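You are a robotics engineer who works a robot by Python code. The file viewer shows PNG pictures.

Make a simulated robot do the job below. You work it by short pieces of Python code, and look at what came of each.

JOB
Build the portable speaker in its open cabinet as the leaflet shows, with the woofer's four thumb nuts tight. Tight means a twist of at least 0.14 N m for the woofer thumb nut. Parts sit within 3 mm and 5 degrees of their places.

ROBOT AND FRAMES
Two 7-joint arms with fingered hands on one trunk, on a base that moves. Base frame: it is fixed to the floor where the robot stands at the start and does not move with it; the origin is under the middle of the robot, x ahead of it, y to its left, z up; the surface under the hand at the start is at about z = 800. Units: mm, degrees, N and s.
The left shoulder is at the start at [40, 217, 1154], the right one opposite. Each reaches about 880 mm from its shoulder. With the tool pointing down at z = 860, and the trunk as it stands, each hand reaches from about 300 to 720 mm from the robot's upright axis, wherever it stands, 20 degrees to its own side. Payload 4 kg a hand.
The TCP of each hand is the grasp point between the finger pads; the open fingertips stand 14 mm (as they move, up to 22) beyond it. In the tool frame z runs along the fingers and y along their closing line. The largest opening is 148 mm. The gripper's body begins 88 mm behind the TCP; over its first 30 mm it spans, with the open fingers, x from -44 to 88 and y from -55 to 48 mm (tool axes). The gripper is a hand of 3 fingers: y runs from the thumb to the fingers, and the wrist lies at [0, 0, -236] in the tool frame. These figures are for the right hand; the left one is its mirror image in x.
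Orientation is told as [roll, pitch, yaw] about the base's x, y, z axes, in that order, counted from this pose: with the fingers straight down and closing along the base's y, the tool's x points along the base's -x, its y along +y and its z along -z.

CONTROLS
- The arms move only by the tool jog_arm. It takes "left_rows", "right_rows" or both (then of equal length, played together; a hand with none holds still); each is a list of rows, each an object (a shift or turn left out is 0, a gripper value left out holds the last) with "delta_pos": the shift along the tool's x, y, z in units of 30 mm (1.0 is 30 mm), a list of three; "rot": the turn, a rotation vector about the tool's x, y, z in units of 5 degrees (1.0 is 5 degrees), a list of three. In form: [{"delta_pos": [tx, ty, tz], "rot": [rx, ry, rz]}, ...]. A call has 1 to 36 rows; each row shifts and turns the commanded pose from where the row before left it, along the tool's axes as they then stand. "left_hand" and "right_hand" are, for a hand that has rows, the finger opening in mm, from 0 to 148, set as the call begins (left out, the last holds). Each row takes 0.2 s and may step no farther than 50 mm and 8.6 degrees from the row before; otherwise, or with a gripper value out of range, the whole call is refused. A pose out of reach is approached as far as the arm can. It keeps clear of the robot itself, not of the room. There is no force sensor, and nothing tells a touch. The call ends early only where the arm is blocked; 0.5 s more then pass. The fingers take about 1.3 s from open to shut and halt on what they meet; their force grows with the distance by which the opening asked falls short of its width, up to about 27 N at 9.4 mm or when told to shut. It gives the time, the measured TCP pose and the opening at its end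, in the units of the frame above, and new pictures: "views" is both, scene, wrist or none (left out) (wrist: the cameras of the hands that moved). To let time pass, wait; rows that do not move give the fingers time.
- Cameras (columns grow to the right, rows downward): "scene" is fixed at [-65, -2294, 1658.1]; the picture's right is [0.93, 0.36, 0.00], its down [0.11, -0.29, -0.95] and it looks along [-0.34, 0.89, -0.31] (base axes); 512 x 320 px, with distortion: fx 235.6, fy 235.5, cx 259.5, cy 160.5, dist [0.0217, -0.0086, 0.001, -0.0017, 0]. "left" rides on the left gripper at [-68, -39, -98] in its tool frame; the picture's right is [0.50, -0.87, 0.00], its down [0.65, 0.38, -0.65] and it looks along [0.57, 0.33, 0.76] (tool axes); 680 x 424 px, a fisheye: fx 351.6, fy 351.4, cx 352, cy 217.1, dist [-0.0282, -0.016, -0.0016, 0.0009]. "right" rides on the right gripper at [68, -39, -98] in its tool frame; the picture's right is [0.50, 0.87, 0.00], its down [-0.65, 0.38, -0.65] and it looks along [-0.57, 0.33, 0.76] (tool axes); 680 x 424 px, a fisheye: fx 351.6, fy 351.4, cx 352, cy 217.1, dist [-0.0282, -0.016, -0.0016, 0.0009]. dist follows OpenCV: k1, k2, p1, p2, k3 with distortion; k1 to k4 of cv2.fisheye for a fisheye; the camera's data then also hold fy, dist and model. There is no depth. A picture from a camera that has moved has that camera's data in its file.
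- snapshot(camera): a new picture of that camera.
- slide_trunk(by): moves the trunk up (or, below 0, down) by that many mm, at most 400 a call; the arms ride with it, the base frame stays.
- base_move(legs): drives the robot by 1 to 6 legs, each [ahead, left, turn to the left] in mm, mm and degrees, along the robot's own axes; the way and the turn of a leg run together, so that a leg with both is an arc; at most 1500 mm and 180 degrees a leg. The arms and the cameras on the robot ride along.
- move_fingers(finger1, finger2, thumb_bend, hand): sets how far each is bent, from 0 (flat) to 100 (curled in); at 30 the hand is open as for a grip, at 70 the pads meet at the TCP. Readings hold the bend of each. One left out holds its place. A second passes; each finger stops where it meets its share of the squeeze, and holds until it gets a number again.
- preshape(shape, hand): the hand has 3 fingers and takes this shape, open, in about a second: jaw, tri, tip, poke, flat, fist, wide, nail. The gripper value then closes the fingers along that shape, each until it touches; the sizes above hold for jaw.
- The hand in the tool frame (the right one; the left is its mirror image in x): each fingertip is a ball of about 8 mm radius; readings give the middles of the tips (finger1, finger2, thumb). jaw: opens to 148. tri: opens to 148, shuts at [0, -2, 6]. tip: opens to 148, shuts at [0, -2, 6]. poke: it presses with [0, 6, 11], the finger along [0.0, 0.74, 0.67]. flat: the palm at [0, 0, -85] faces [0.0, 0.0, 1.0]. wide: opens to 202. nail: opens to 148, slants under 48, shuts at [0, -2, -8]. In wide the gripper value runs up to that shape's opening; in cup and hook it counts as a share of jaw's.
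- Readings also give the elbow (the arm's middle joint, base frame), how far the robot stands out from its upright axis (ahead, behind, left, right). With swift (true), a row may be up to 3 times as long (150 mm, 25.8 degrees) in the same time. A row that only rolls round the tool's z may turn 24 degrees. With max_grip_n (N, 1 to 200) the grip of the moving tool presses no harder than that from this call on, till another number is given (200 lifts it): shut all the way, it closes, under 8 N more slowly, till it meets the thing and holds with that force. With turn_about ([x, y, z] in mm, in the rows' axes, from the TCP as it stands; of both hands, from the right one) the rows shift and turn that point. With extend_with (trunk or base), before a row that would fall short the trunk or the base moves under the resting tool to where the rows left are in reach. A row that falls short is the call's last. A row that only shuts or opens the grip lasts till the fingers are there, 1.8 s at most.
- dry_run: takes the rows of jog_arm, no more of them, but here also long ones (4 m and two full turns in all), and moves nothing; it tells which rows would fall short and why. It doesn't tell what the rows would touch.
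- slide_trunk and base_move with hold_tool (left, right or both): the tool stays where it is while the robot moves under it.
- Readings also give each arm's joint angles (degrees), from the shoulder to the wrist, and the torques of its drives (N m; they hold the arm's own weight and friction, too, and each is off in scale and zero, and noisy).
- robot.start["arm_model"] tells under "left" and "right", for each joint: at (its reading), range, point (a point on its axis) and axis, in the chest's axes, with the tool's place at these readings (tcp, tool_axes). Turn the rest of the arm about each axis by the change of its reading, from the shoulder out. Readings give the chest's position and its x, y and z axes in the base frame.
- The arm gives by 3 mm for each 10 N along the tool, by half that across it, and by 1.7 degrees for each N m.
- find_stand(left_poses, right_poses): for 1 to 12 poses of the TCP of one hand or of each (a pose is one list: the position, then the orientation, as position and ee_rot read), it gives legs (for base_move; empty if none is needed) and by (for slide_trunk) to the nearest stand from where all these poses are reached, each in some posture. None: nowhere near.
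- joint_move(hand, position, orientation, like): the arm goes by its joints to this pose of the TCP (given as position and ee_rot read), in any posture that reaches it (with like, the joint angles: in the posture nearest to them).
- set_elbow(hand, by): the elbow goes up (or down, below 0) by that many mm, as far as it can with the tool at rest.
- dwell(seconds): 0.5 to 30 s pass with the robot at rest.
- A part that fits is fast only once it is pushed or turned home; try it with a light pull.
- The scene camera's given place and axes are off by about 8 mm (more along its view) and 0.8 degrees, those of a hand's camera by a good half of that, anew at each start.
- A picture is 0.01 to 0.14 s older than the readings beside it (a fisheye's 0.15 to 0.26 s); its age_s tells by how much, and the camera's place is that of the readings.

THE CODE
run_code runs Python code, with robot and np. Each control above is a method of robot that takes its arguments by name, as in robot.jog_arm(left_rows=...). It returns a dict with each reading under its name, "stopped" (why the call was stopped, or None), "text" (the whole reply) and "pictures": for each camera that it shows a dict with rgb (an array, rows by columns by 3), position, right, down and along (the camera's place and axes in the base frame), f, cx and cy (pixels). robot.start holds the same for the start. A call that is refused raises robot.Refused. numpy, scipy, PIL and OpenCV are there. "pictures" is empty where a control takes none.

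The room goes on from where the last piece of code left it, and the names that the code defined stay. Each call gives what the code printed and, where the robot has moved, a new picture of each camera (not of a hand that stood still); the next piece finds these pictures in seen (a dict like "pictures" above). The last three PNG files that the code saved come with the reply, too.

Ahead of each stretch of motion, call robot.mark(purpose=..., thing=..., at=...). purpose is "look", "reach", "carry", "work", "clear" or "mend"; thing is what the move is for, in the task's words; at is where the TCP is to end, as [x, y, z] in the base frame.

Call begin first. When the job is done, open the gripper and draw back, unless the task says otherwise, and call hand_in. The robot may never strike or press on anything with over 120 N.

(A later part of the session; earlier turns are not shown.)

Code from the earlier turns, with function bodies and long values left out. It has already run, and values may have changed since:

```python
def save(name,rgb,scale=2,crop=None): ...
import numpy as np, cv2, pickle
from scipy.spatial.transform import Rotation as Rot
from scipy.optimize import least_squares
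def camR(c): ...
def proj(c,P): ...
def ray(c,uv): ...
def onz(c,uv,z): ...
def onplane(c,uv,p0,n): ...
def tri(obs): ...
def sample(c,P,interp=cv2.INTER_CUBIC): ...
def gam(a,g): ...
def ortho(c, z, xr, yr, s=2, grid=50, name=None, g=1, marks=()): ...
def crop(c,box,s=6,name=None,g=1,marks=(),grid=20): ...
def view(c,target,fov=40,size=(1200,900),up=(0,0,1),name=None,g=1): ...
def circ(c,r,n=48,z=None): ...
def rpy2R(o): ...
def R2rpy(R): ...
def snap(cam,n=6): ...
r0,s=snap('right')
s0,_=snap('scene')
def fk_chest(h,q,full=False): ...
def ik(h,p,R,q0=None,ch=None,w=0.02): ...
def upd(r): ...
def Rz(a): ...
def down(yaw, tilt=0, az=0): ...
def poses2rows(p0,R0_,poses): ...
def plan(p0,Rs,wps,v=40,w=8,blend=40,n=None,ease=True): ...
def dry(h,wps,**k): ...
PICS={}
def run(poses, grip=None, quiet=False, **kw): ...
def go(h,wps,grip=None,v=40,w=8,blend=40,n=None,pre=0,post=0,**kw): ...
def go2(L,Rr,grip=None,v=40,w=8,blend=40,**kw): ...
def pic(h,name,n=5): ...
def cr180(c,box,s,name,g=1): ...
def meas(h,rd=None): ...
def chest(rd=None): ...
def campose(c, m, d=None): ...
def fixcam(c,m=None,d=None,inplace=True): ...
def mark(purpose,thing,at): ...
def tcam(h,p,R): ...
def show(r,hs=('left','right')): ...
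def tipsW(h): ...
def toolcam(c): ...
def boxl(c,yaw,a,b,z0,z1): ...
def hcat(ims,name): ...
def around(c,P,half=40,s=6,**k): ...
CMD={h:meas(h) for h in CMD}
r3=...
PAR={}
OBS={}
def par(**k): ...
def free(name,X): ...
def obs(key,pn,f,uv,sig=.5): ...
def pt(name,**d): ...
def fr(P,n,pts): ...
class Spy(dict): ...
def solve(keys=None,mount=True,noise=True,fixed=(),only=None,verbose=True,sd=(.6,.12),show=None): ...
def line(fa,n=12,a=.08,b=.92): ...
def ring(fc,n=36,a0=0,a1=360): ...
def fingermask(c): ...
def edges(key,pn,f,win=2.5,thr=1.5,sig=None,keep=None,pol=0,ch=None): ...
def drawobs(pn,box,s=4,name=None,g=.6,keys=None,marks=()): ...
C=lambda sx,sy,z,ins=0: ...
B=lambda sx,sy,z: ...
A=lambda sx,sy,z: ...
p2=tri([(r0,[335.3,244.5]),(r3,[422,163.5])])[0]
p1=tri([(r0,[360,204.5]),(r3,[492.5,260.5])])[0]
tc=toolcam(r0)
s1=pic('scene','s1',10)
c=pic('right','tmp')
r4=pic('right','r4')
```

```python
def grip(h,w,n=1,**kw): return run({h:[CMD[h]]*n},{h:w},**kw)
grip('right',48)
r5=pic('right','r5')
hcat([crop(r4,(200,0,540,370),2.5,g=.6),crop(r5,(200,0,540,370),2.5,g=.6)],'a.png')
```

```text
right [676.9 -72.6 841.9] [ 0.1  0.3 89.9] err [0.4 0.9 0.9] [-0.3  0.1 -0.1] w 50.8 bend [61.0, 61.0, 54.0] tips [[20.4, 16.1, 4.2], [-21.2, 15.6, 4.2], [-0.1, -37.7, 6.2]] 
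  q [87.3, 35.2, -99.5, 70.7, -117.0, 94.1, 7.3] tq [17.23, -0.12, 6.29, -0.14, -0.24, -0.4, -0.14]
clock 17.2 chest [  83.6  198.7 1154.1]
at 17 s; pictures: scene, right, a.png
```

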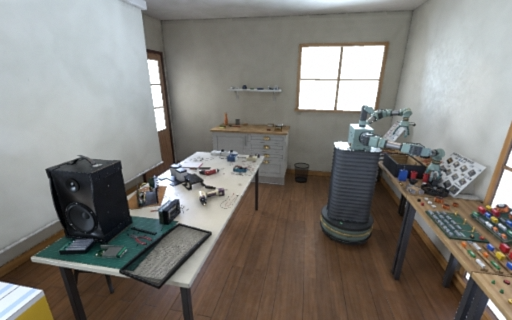

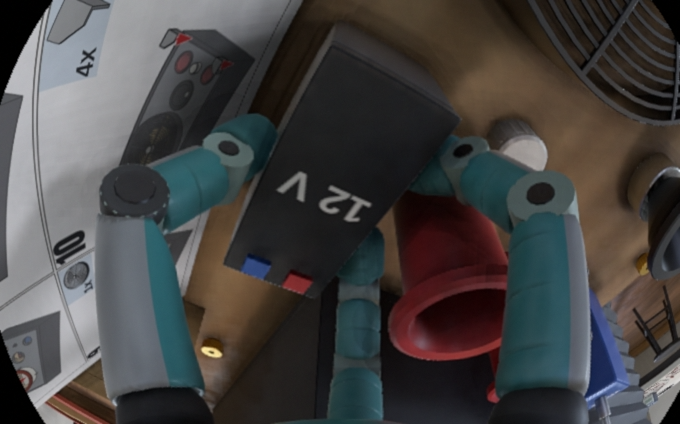

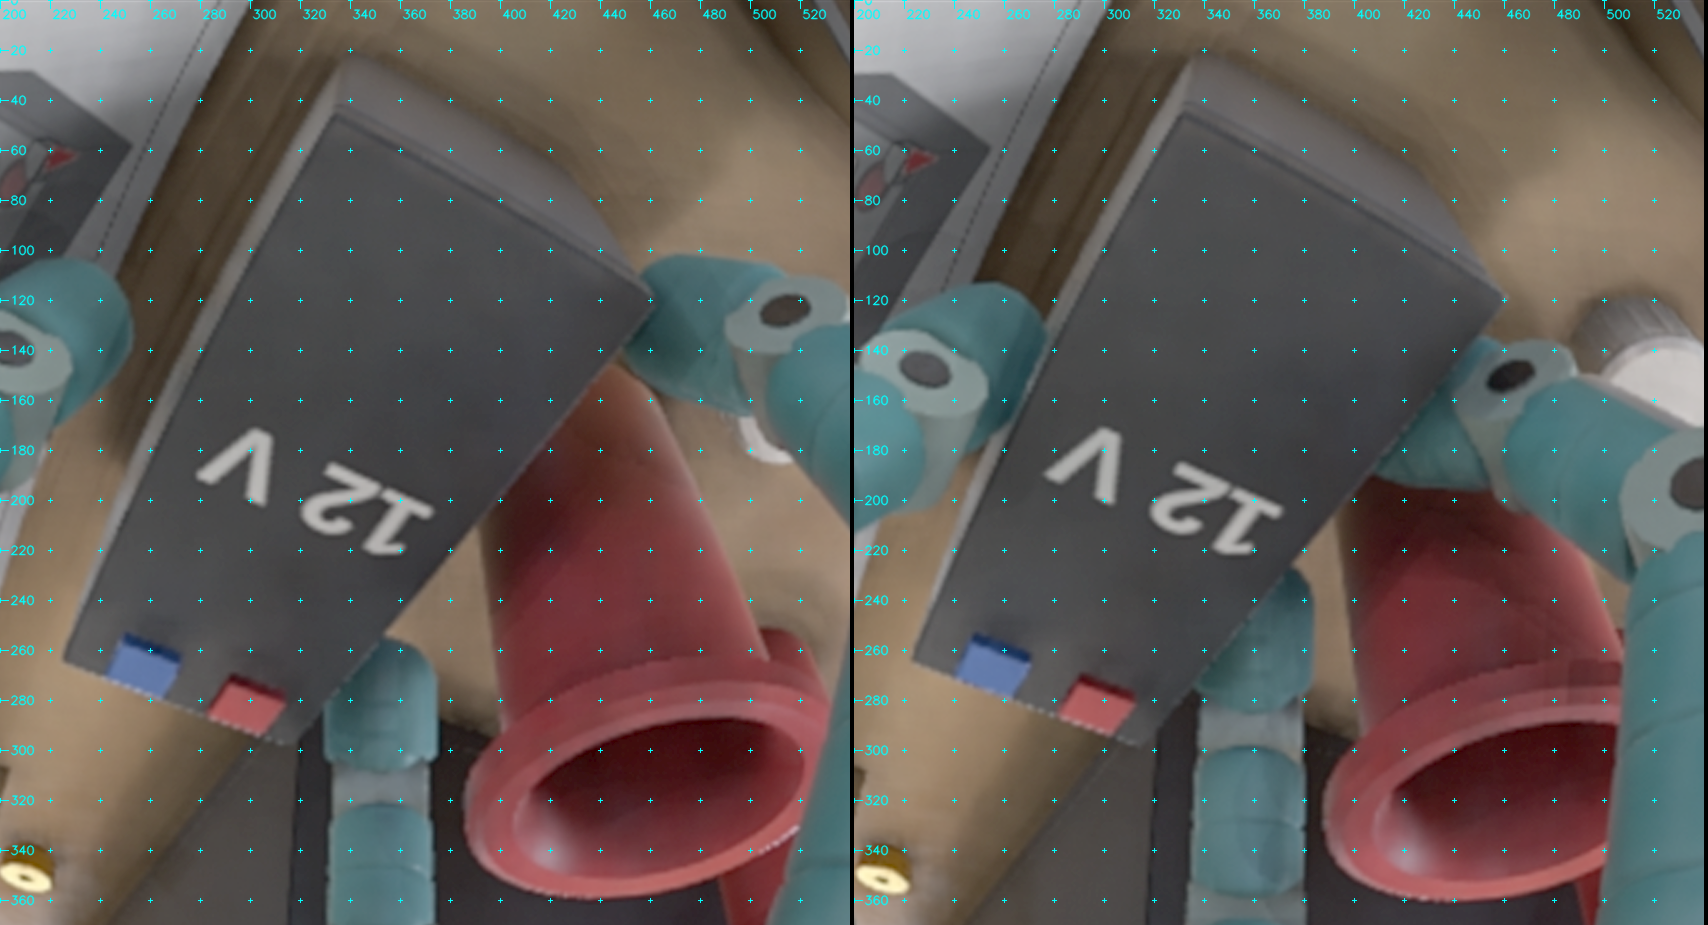

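```python
wp=[([681,-73,848],down(90)),([692,-73,866],None),([694,-72,930],None),([680,-50,1000],down(80)),([535,135,1005],down(3)),([529.7,142.3,950],down(0))]
r=dry('right',wp)
if 'every row' in r['text']:
    mark('carry','battery',[529.7,142.3,853])
    ps=plan(*CMD['right'],wp[:2],v=7,blend=6,ease=False); ps+=plan(*ps[-1],wp[2:],v=35,blend=40)
    run({'right':ps})
    r6=pic('right','r6'); save('a.png',r6['rgb'],2.5)
```

```text
18 rows: every row is in reach
right fingertips at the last pose, as now bent (base frame): [[476.0, 244.0, 945.0], [516.0, 250.0, 945.0], [504.0, 194.0, 943.0]]
right [531.3 146.2 950.8] [-0.2  0.4  0. ] err [1.6 3.9 0.8] [-0.2  0.4  0. ] w 50.3 bend [61.0, 61.0, 55.0] tips [[20.6, 16.2, 3.8], [-21.2, 15.6, 4.2], [0.0, -37.9, 6.6]] 
  q [89.8, 21.5, -83.0, 105.5, -128.9, 119.4, 133.4] tq [16.24, 0.53, 8.39, 0.71, -0.11, -0.02, -0.07]
clock 22.9 chest [  83.3  199.9 1152.9]
at 23 s; pictures: scene, right, a.png
```

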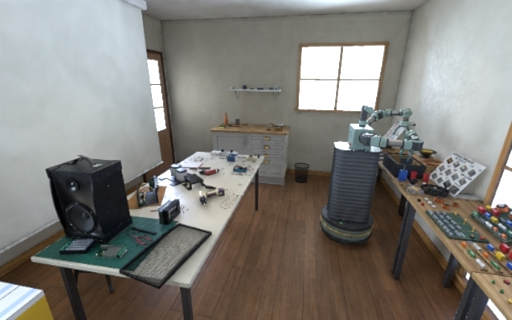

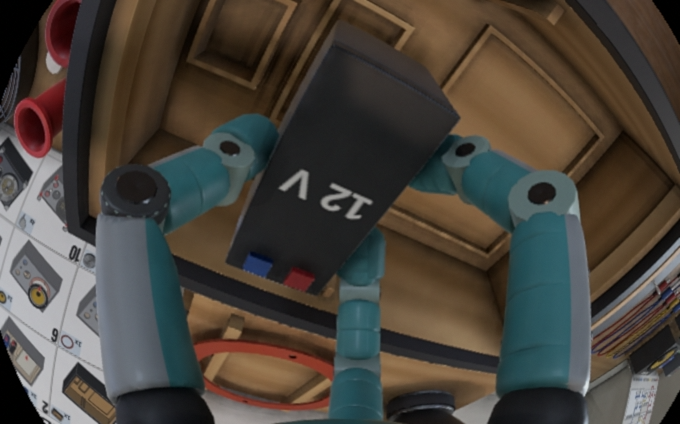

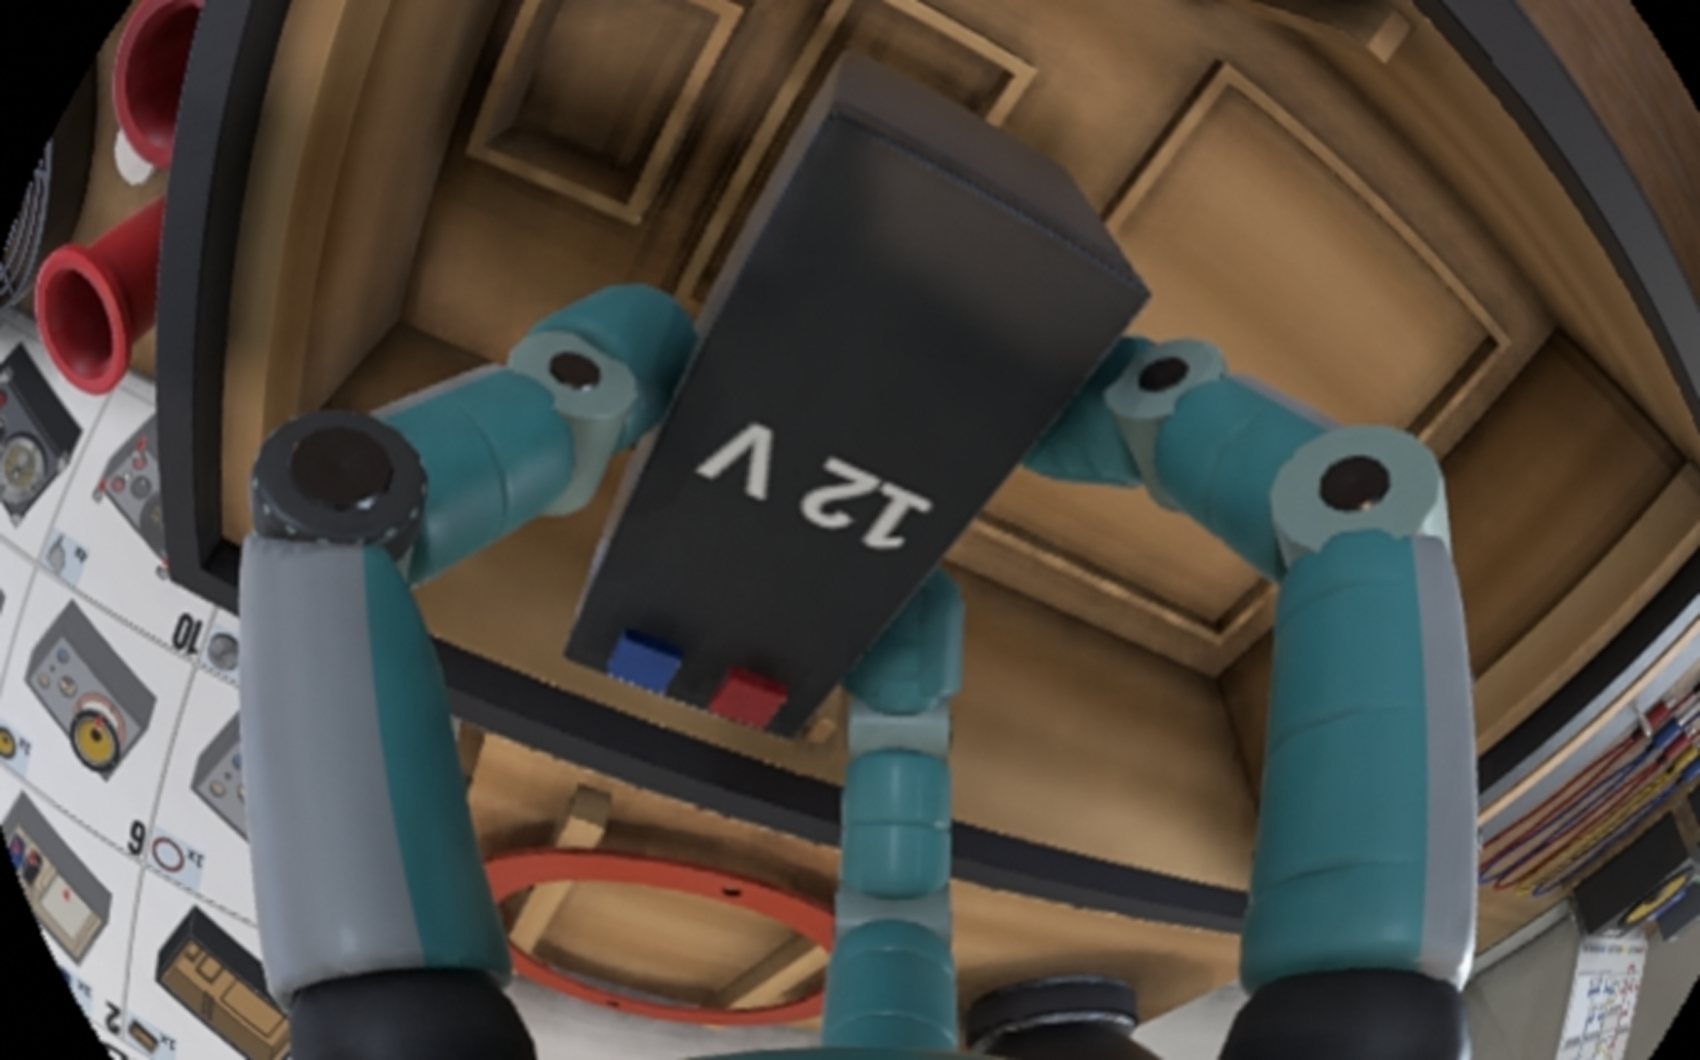

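```python
par(fz=814,ptz=825,bpt=-66.4,bpW=54,bpL=26,pw=3,apt=-136,apW=33,apL=26,dpt=84,dpW=86,dpL=78,dz=819)
def rectf(fc):
    # returns 4 edge functions of a rectangle given by fc(P)->(frame name,cx,cy,hx,hy,z)
    out={}
    for nm,(a,b) in dict(N=((-1,-1),(-1,1)),F=((1,-1),(1,1)),R=((-1,-1),(1,-1)),L=((-1,1),(1,1))).items():
        def f(P,a=a,b=b):
            n,x,y,hx,hy,z=fc(P); return fr(P,n,[[x+a[0]*hx,y+a[1]*hy,z],[x+b[0]*hx,y+b[1]*hy,z]])
        out[nm]=f
    return out
RE=dict(co=rectf(lambda P:('c',0,0,P['cW'],P['cL'],P['cz'])),ci=rectf(lambda P:('c',0,0,P['cW']-P['wall'],P['cL']-P['wall'],P['cz'])),
 bo=rectf(lambda P:('c',0,P['bpt'],P['bpW'],P['bpL'],P['ptz'])),bi=rectf(lambda P:('c',0,P['bpt'],P['bpW']-P['pw'],P['bpL']-P['pw'],P['ptz'])),
 ao=rectf(lambda P:('c',0,P['apt'],P['apW'],P['apL'],P['ptz'])),ai=rectf(lambda P:('c',0,P['apt'],P['apW']-P['pw'],P['apL']-P['pw'],P['ptz'])),
 do=rectf(lambda P:('c',0,P['dpt'],P['dpW'],P['dpL'],P['dz'])),di=rectf(lambda P:('c',0,P['dpt'],P['dpW']-P['pw'],P['dpL']-P['pw'],P['dz'])))
def rmarks(keys=None): return [line(f,20,0,1)(PAR) for k,r_ in RE.items() if keys is None or k in keys for f in r_.values()]
crop(r6,(160,0,680,300),3.4,name='a.png',g=.6)
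crop(r6,(0,0,680,424),2.6,name='b.png',g=.6,marks=rmarks());
```

```text
at 23 s; pictures: a.png, b.png
```

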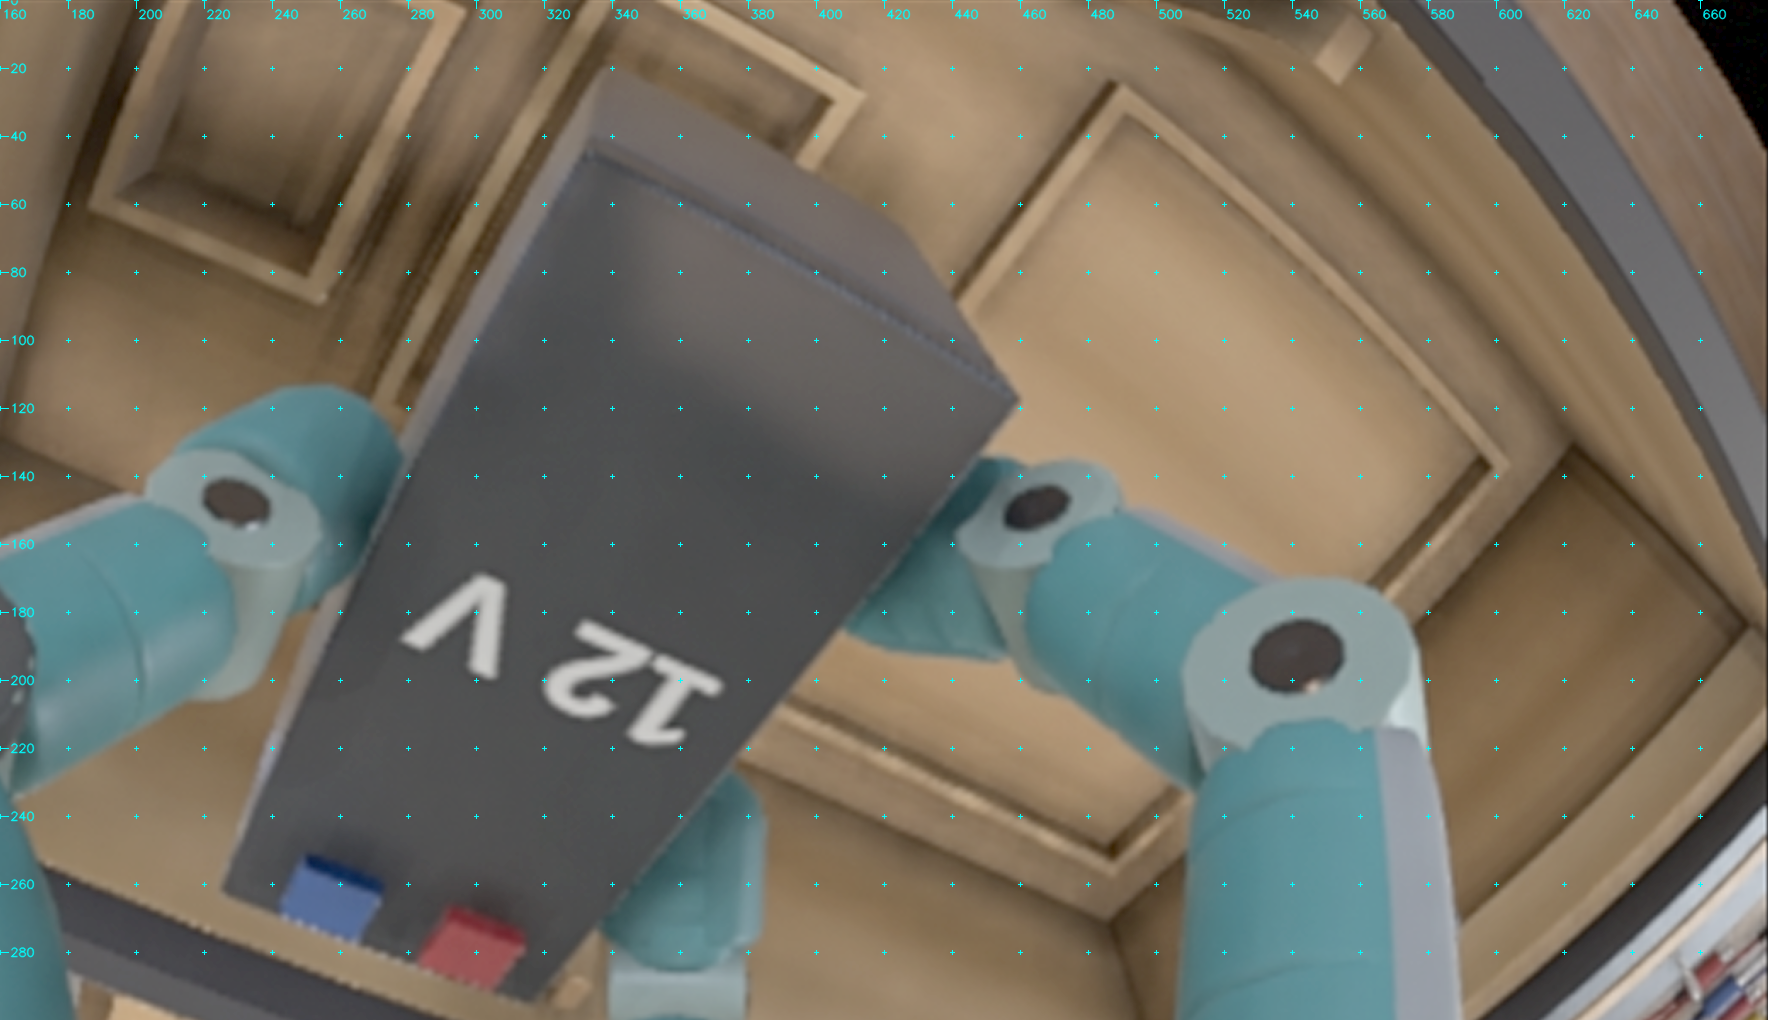

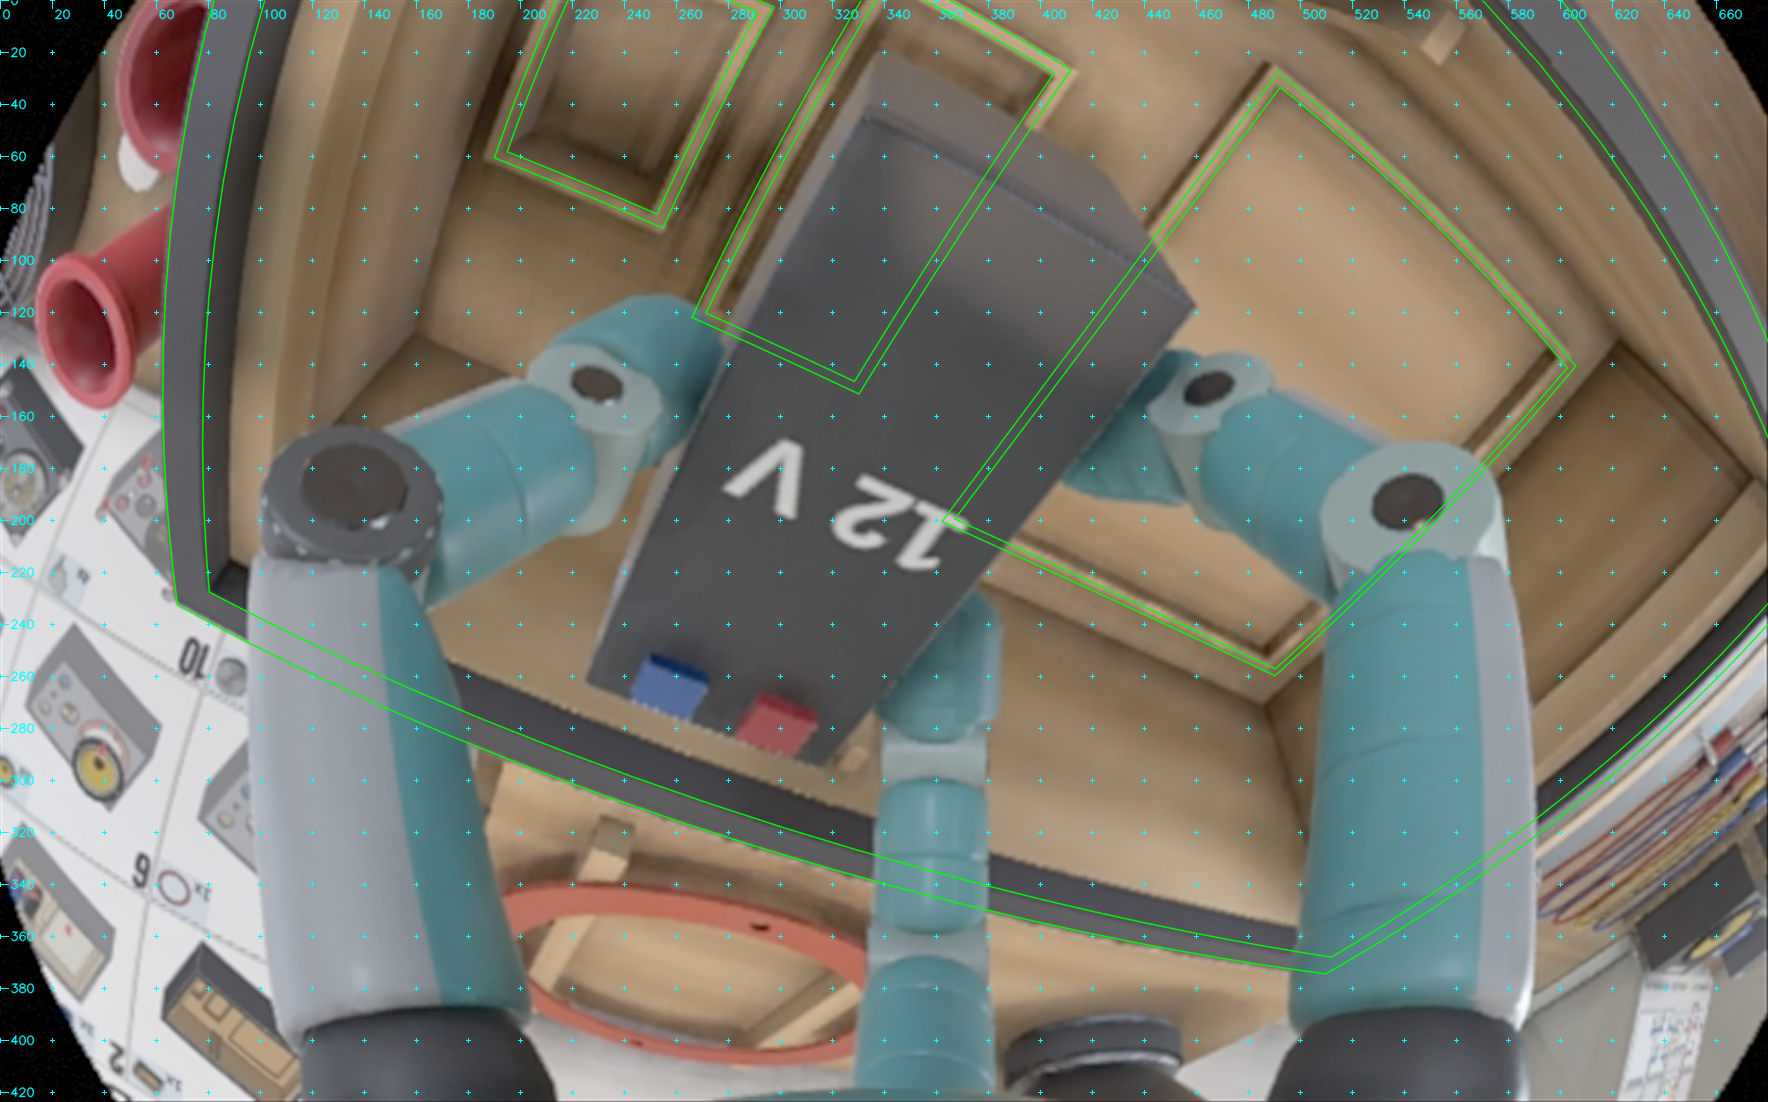

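```python
def cor(rect,nm):
    f=RE[rect][nm[0]]; i=0 if nm[1]=='R' else 1
    return lambda P:f(P)[i:i+1]
for k in [k for k in OBS if k[0] in('bpNL','bpNR','padNR')]: del OBS[k]
D={'r6':dict(boNL=[414.5,27.5],biNL=[405,28],aoFR=[186,61],aoFL=[254,90],aoNL=[297,2],aiFL=[251.5,82],doNR=[488.5,25],doNL=[604,137],doFL=[488,257],coFR=[68,232],ciFR=[80.5,227.5]),
'l0':dict(boNL=[433.3,60.7],boNR=[469.5,37],aoNL=[474,15.5],doNR=[417.3,98.8],doNL=[321.3,167.5],doFL=[226.5,77.3]),
'l1':dict(boNL=[619,25.5],boNR=[640,19],doNR=[600,52.5]),'r0':dict(boFR=[440.5,225],boFL=[467,234],boNL=[503.5,184],boNR=[475.5,170.5])}
for pn,d in D.items():
    for k,uv in d.items(): obs(k,pn,cor(k[:2],k[2:]),uv,.6)
for pn,d in {'r6':{(-1,1):[622,130],(1,1):[486.5,271],(1,-1):[160,129]},'l0':{(-1,-1):[540,38.5],(-1,1):[320.5,183],(1,1):[204.5,77]}}.items():
    for s_,uv in d.items(): obs('fl%d%d'%s_,pn,C(s_[0],s_[1],'fz',1),uv,1.)
for k,f,uv in(('bFR',B(1,-1,'bz'),[334,45]),('bNR',B(-1,-1,'bz'),[460.7,118]),('bFL',B(1,1,'bz'),[225.3,264]),('bNL',B(-1,1,'bz'),[317,298.5]),('bFRb',B(1,-1,'tz'),[337.5,22.5])): obs(k,'r4',f,uv,.7)
pt('nut4',r3=[229,272],r4=[210.5,351.5])
solve()
for pn,ks in(('r6',['coR','ciN','coN','ciR']),('l0',['coN','ciN','coL','ciL','coR','coF']),('l1',['coN','ciL']),('r0',['coF'])):
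    for k in ks: edges(k,pn,line(RE[k[:2]][k[2]],30),win=2,thr=5)
solve(show=lambda n:n[0] not in 'al' and '.' not in n or n[:3]=='nut' or n[:2]=='ap')
def fitpose(cs,X,uvs,p0,R_,sig=(5,3)):
    def T(x): return np.array(p0)+x[:3],Rot.from_rotvec(np.radians(x[3:])).as_matrix()@R_
    def f(x):
        p,R=T(x); return np.r_[np.concatenate([(proj(c,p+np.array(Xi)@R.T)-np.array(uv)).ravel()/.5 for c,Xi,uv in zip(cs,X,uvs)]),x[:3]/sig[0],x[3:]/sig[1]]
    s=least_squares(f,np.zeros(6)); print('res',(s.fun[:-6]*.5).round(1)); return T(s.x)
bL,bW,bH=PAR['bL'],PAR['bW'],PAR['bz']-PAR['tz']
Xb=[[-bL,-bW,bH],[-bL,bW,bH],[bL,-bW,bH],[bL,bW,bH],[-bL,-bW,0],[-bL,bW,0]]
pb,Rb=fitpose([r6],[Xb],[[[334,44.5],[459.7,117.3],[225,261.5],[317,295],[336.5,19],[427,68]]],[531,137,911],np.eye(3))
print(pb,Rot.from_matrix(Rb).as_euler('xyz',degrees=True), 'pocket',fr(PAR,'c',[0,PAR['bpt'],PAR['fz']]))
```

```text
aL=21.5(0.2) aW=27.7(0.3) aa=-6.9(0.4) apL=27.3(0.3) apW=34.0(0.4) apt=-138.5(0.6) ash=934.9(1.5) ax=456.1(0.6) ay=-43.8(0.6) az=892.5(1.5) bL=48.3(0.2) bW=21.2(0.2) ba=-0.0(0.2) bpL=25.9(0.3) bpW=53.6(0.3) bpt=-66.4(0.4) bx=686.2(0.5) by=-71.8(0.5) bz=848.3(1.5) cL=189.9(0.5) cW=119.7(0.3) ca=0.0(0.1) cx=529.4(0.6) cy=200.0(0.7) cz=932.7(1.4) dpL=76.6(0.5) dpW=85.7(0.5) dpt=79.2(0.6) dz=817.9(1.9) fz=810.5(1.7) ptz=825.9(1.7) pw=3.7(0.3) tz=802.0(1.4) wall=11.9(0.2)
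left [-0.74  2.19  4.51  0.09  0.1   0.18] [1.54 1.45 1.27 0.17 0.19 0.14]
right [ 0.35  1.22  0.04 -0.09 -0.22  0.34] [0.63 1.18 1.01 0.12 0.12 0.11]
l0 [-0.26 -0.35  0.2  -0.08  0.04  0.1 ]; l1 [ 0.05  0.51 -0.27  0.06 -0.03 -0.11]; r0 [ 0.47 -0.1   0.33  0.04 -0.09  0.01]; r1 [-0.38  0.3   0.19  0.01 -0.02  0.05]; r3 [ 0.24 -0.26 -0.5  -0.02 -0.01  0.06]; r4 [-0.28  0.02  0.29 -0.09  0.   -0.1 ]; r6 [ 0.16 -0.12 -0.42 -0.08 -0.03 -0.05]; 
rms 0.47 bad: [(('cFRb', 'r0'), 0.9), (('aoNL', 'r6'), 1.2), (('boNR', 'r0'), 1.2), (('bNR', 'r4'), 1.1), (('bNL', 'r4'), 0.8), (('bFRb', 'r4'), 1.7)]
apL=27.3(0.3) apW=34.0(0.3) apt=-138.2(0.5) bL=48.3(0.2) bW=21.2(0.1) ba=-0.1(0.2) bpL=26.0(0.3) bpW=53.6(0.3) bpt=-66.3(0.4) bx=685.8(0.5) by=-71.8(0.5) bz=848.5(1.4) cL=189.8(0.4) cW=119.7(0.3) ca=0.0(0.1) cx=529.1(0.6) cy=199.7(0.6) cz=933.3(1.4) dpL=76.1(0.4) dpW=85.4(0.4) dpt=78.9(0.5) dz=818.6(1.8) fz=809.8(1.7) nut3.x=415.8(0.9) nut3.y=-218.7(0.9) nut3.z=811.0(1.7) nut4.x=689.5(0.8) nut4.y=157.8(3.6) nut4.z=808.1(2.6) ptz=825.9(1.6) pw=3.6(0.3) tz=802.1(1.4) wall=11.5(0.1)
left [-0.85  1.42  5.19  0.    0.2   0.22] [1.27 1.32 1.16 0.15 0.16 0.13]
right [ 0.93  1.7   0.    0.01 -0.3   0.33] [0.59 1.13 1.   0.11 0.11 0.11]
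l0 [-0.24 -0.46  0.15 -0.09  0.04  0.07]; l1 [ 0.02  0.61 -0.27  0.07 -0.02 -0.07]; r0 [ 0.52  0.03  0.33  0.03 -0.1   0.04]; r1 [-0.33  0.17  0.05  0.01 -0.01  0.04]; r3 [ 0.17 -0.23 -0.26 -0.03  0.01  0.06]; r4 [-0.22 -0.01  0.32 -0.08  0.   -0.1 ]; r6 [ 0.08 -0.11 -0.52 -0.1  -0.02 -0.08]; 
rms 0.42 bad: [(('cFRb', 'r0'), 1.0), (('cFLi', 'l0'), 0.9), (('boNL', 'r6'), 1.0), (('aoNL', 'r6'), 1.1), (('boNR', 'r0'), 1.2), (('fl-11', 'r6'), 1.0), (('fl1-1', 'r6'), 0.9), (('bNR', 'r4'), 1.2), (('bFRb', 'r4'), 1.7)]
res [-0.4 -0.1  0.5 -0.5  0.2  1.  -0.4 -1.4 -0.2 -0.4  0.3  1.4]
[531.5572223  134.29562273 910.48851622] [-1.83700929  0.27267787 -0.12165157] pocket [[529.15598833 133.46903631 809.75613797]]
at 23 s; pictures: none, as the robot has not moved
```

```python
def anchor(*hs):
    for h in hs or('left','right'):
        p,R=meas(h); CMD[h]=(p,R)
def here(h,name):
    c=PICS[name]; d=c.get('d',np.zeros(6)); return c['tcp'][0]+d[:3]
anchor('right')
go('right',[([528.9,144.6,872],down(0))],v=25)
r7=pic('right','r7')
def inhand(c_from,p,R,c_to):
    p0,Q0=c_from['tcp']; p1,Q1=c_to['tcp']; M=Q1@Q0.T; return p1+M@(p-p0),M@R
pb7,Rb7=inhand(r6,pb,Rb,r7); print(pb7)
crop(r7,(160,0,520,300),4.5,name='a.png',g=.55)
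crop(r7,(160,0,520,300),4.5,name='b.png',g=.55,marks=rmarks(['bi','bo','ao'])+boxl(pb7,0,2*bL,2*bW,pb7[2],pb7[2]));
```

```text
right [527.5 143.7 871.8] [ 0.  -0.2  0. ] err [-1.4 -0.9 -0.2] [-0.  -0.2  0. ] w 50.4 bend [61.0, 60.0, 55.0] tips [[20.6, 16.2, 3.8], [-21.2, 15.6, 4.2], [0.0, -37.9, 6.6]] 
  q [81.0, 22.5, -86.4, 106.7, -135.4, 112.9, 136.7] tq [15.01, 0.32, 7.16, 0.83, -0.29, 0.01, -0.11]
clock 24.6 chest [  83.1  200.  1152.9]
[528.11011795 131.94682586 831.45167473]
at 25 s; pictures: scene, right, a.png, b.png
```

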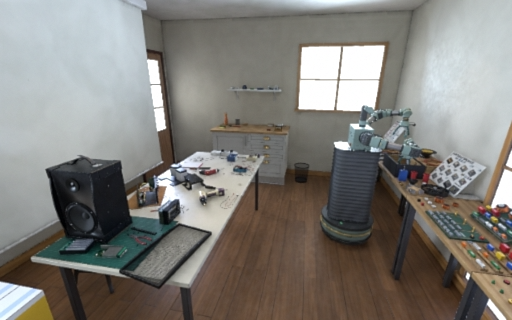

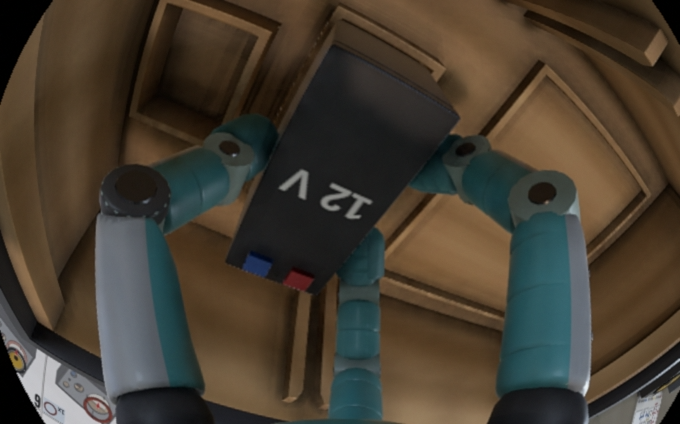

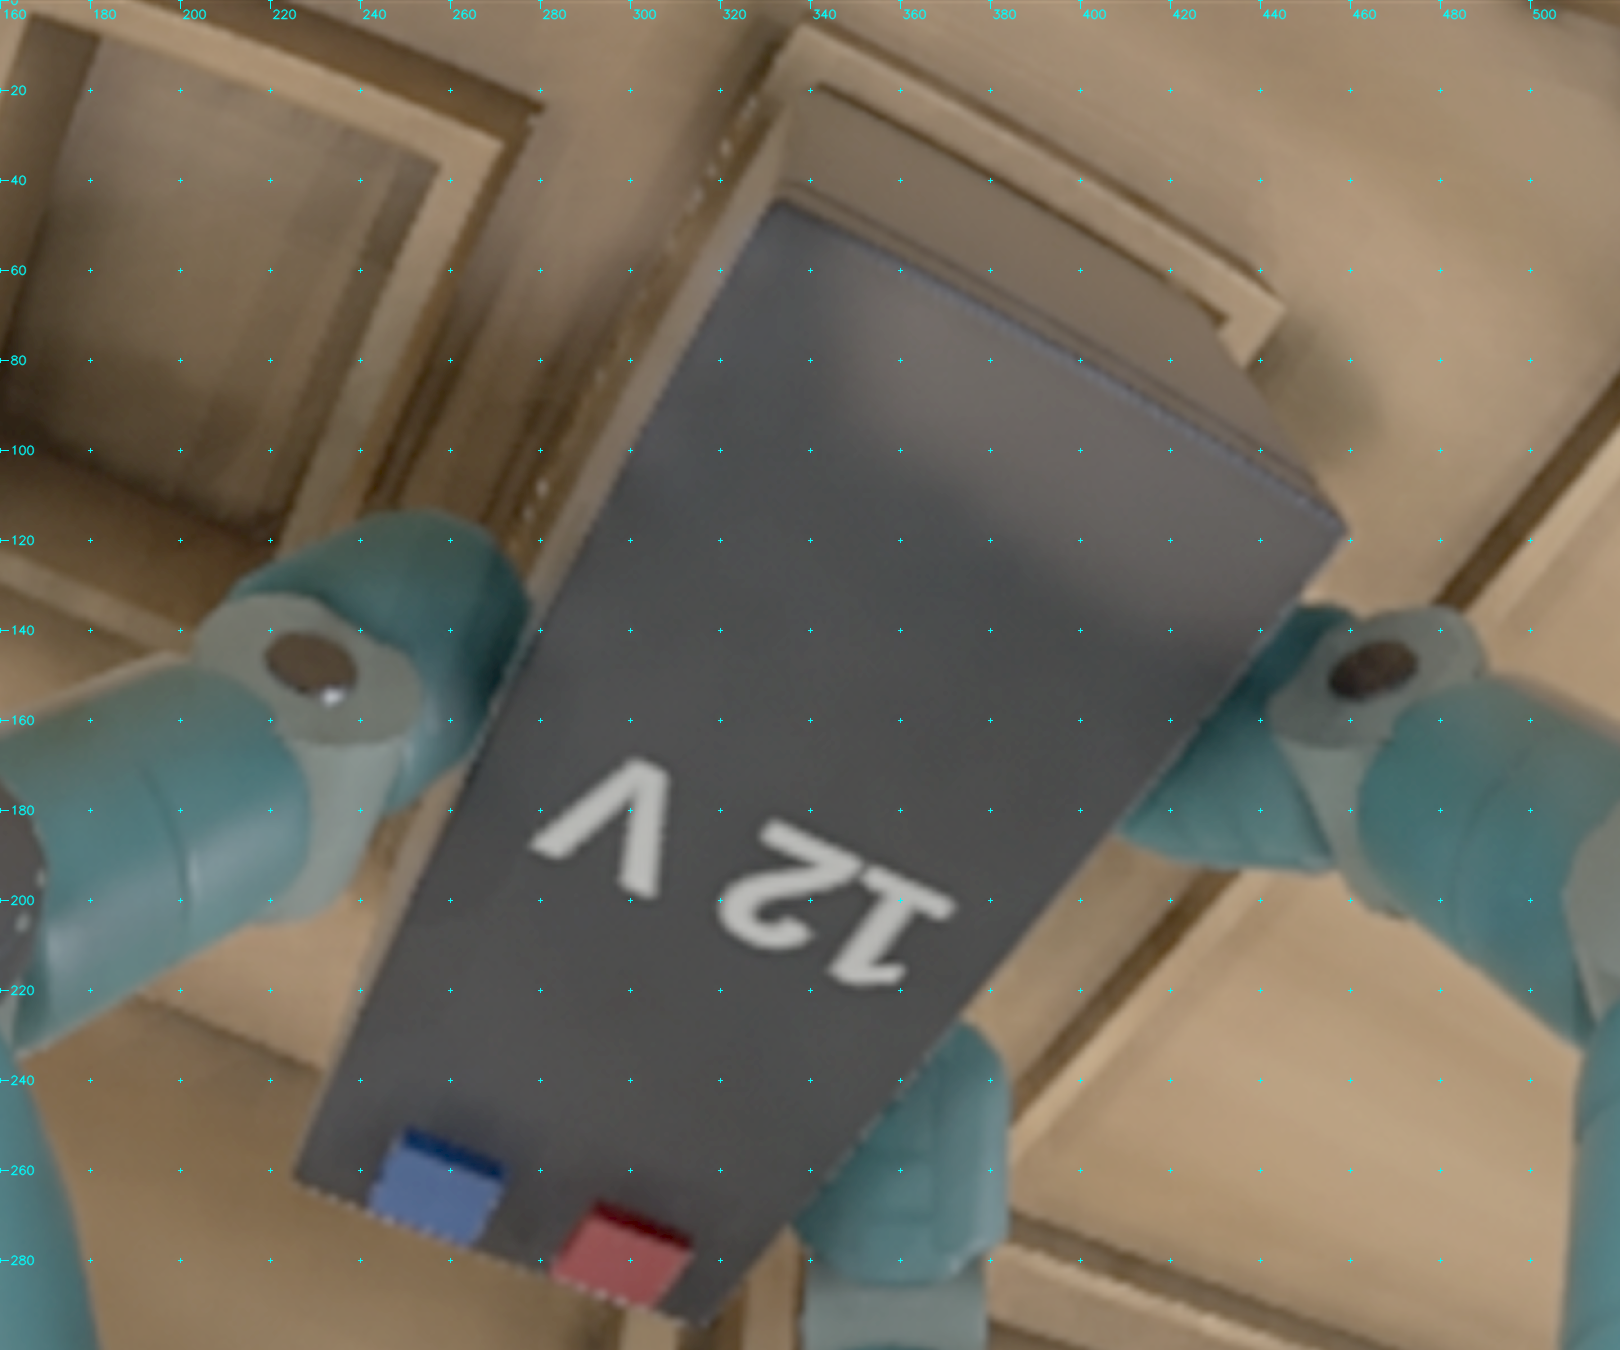

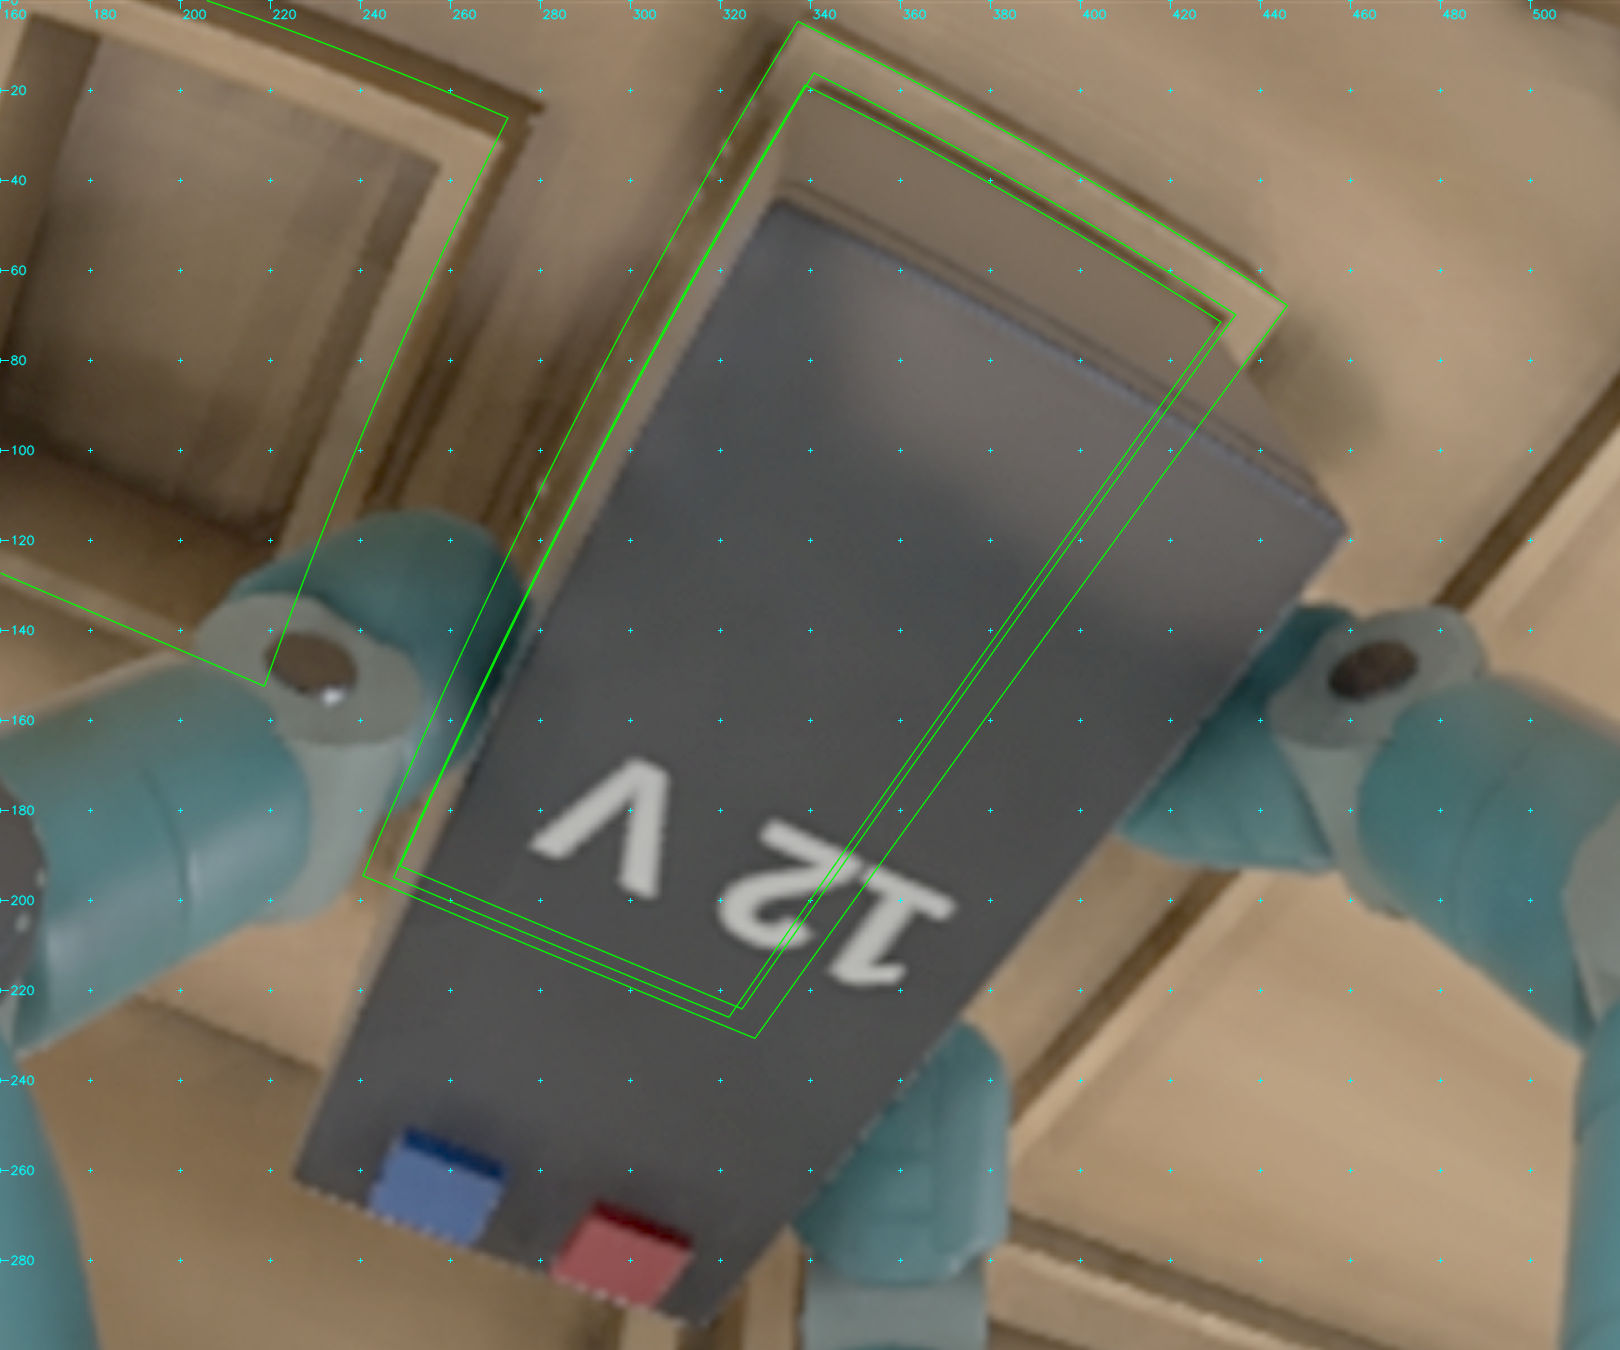

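```python
par(atz=830)
RE['ao']=rectf(lambda P:('c',0,P['apt'],P['apW'],P['apL'],P['atz'])); RE['ai']=rectf(lambda P:('c',0,P['apt'],P['apW']-P['pw'],P['apL']-P['pw'],P['atz']))
D['r7']=dict(boNR=[338,5.5],boNL=[445.5,67.5],biNR=[341.3,18],biNL=[433.5,70.3],aoNL=[272,32],aiNL=[258,36],doNR=[546,65.5],doNL=[651,196])
for pn,d in D.items():
    for k,uv in d.items(): obs(k,pn,cor(k[:2],k[2:]),uv,.6)
crop(r7,(100,0,300,160),7,name='a.png',g=.5)
solve(show=lambda n:n[0] not in 'al' and '.' not in n or n[:2] in('ap','at'))
print(onz(r7,[[341.3,18],[433.5,70.3]],PAR['ptz']),onz(r7,[[336.5,19],[427,68]],831.5))
crop(r7,(480,0,680,260),6,name='b.png',g=.6);
```

```text
apL=26.9(0.3) apW=33.1(0.2) apt=-137.3(0.5) atz=830.0(1.6) bL=48.3(0.2) bW=21.2(0.1) ba=-0.1(0.2) bpL=26.1(0.2) bpW=53.7(0.3) bpt=-66.2(0.3) bx=685.9(0.5) by=-71.8(0.5) bz=848.5(1.4) cL=189.9(0.4) cW=119.7(0.2) ca=-0.0(0.1) cx=529.3(0.5) cy=200.0(0.6) cz=933.2(1.3) dpL=76.2(0.3) dpW=85.4(0.3) dpt=79.0(0.5) dz=818.0(1.7) fz=809.9(1.7) ptz=824.7(1.5) pw=4.0(0.1) tz=801.9(1.4) wall=11.5(0.1)
left [-0.94  1.53  5.21  0.02  0.15  0.2 ] [1.23 1.29 1.15 0.15 0.16 0.12]
right [ 0.68  1.56 -0.09 -0.04 -0.24  0.34] [0.56 1.11 0.99 0.1  0.11 0.1 ]
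l0 [-0.24 -0.47  0.15 -0.11  0.05  0.06]; l1 [ 0.02  0.63 -0.27  0.09 -0.02 -0.06]; r0 [ 0.45  0.04  0.3  -0.01 -0.08  0.03]; r1 [-0.26  0.15  0.04  0.01  0.    0.02]; r3 [ 0.22 -0.23 -0.33 -0.02 -0.    0.06]; r4 [-0.25  0.01  0.29 -0.09  0.   -0.1 ]; r6 [ 0.39 -0.07 -0.72 -0.09 -0.06 -0.03]; r7 [-0.32 -0.06  0.35  0.06  0.03 -0.02]; 
rms 0.39 bad: [(('cFRb', 'r0'), 1.0), (('cFLi', 'l0'), 0.9), (('boNR', 'r0'), 1.0), (('fl-11', 'r6'), 0.9), (('fl1-1', 'r6'), 1.2), (('bNR', 'r4'), 1.1), (('bFRb', 'r4'), 1.7)]
[[479.69423445 111.62205004 824.68435337]
 [479.49732277 156.07720219 824.68435337]] [[479.96953811 109.9212038  831.5       ]
 [479.22242377 150.83173863 831.5       ]]
at 25 s; pictures: a.png, b.png
```

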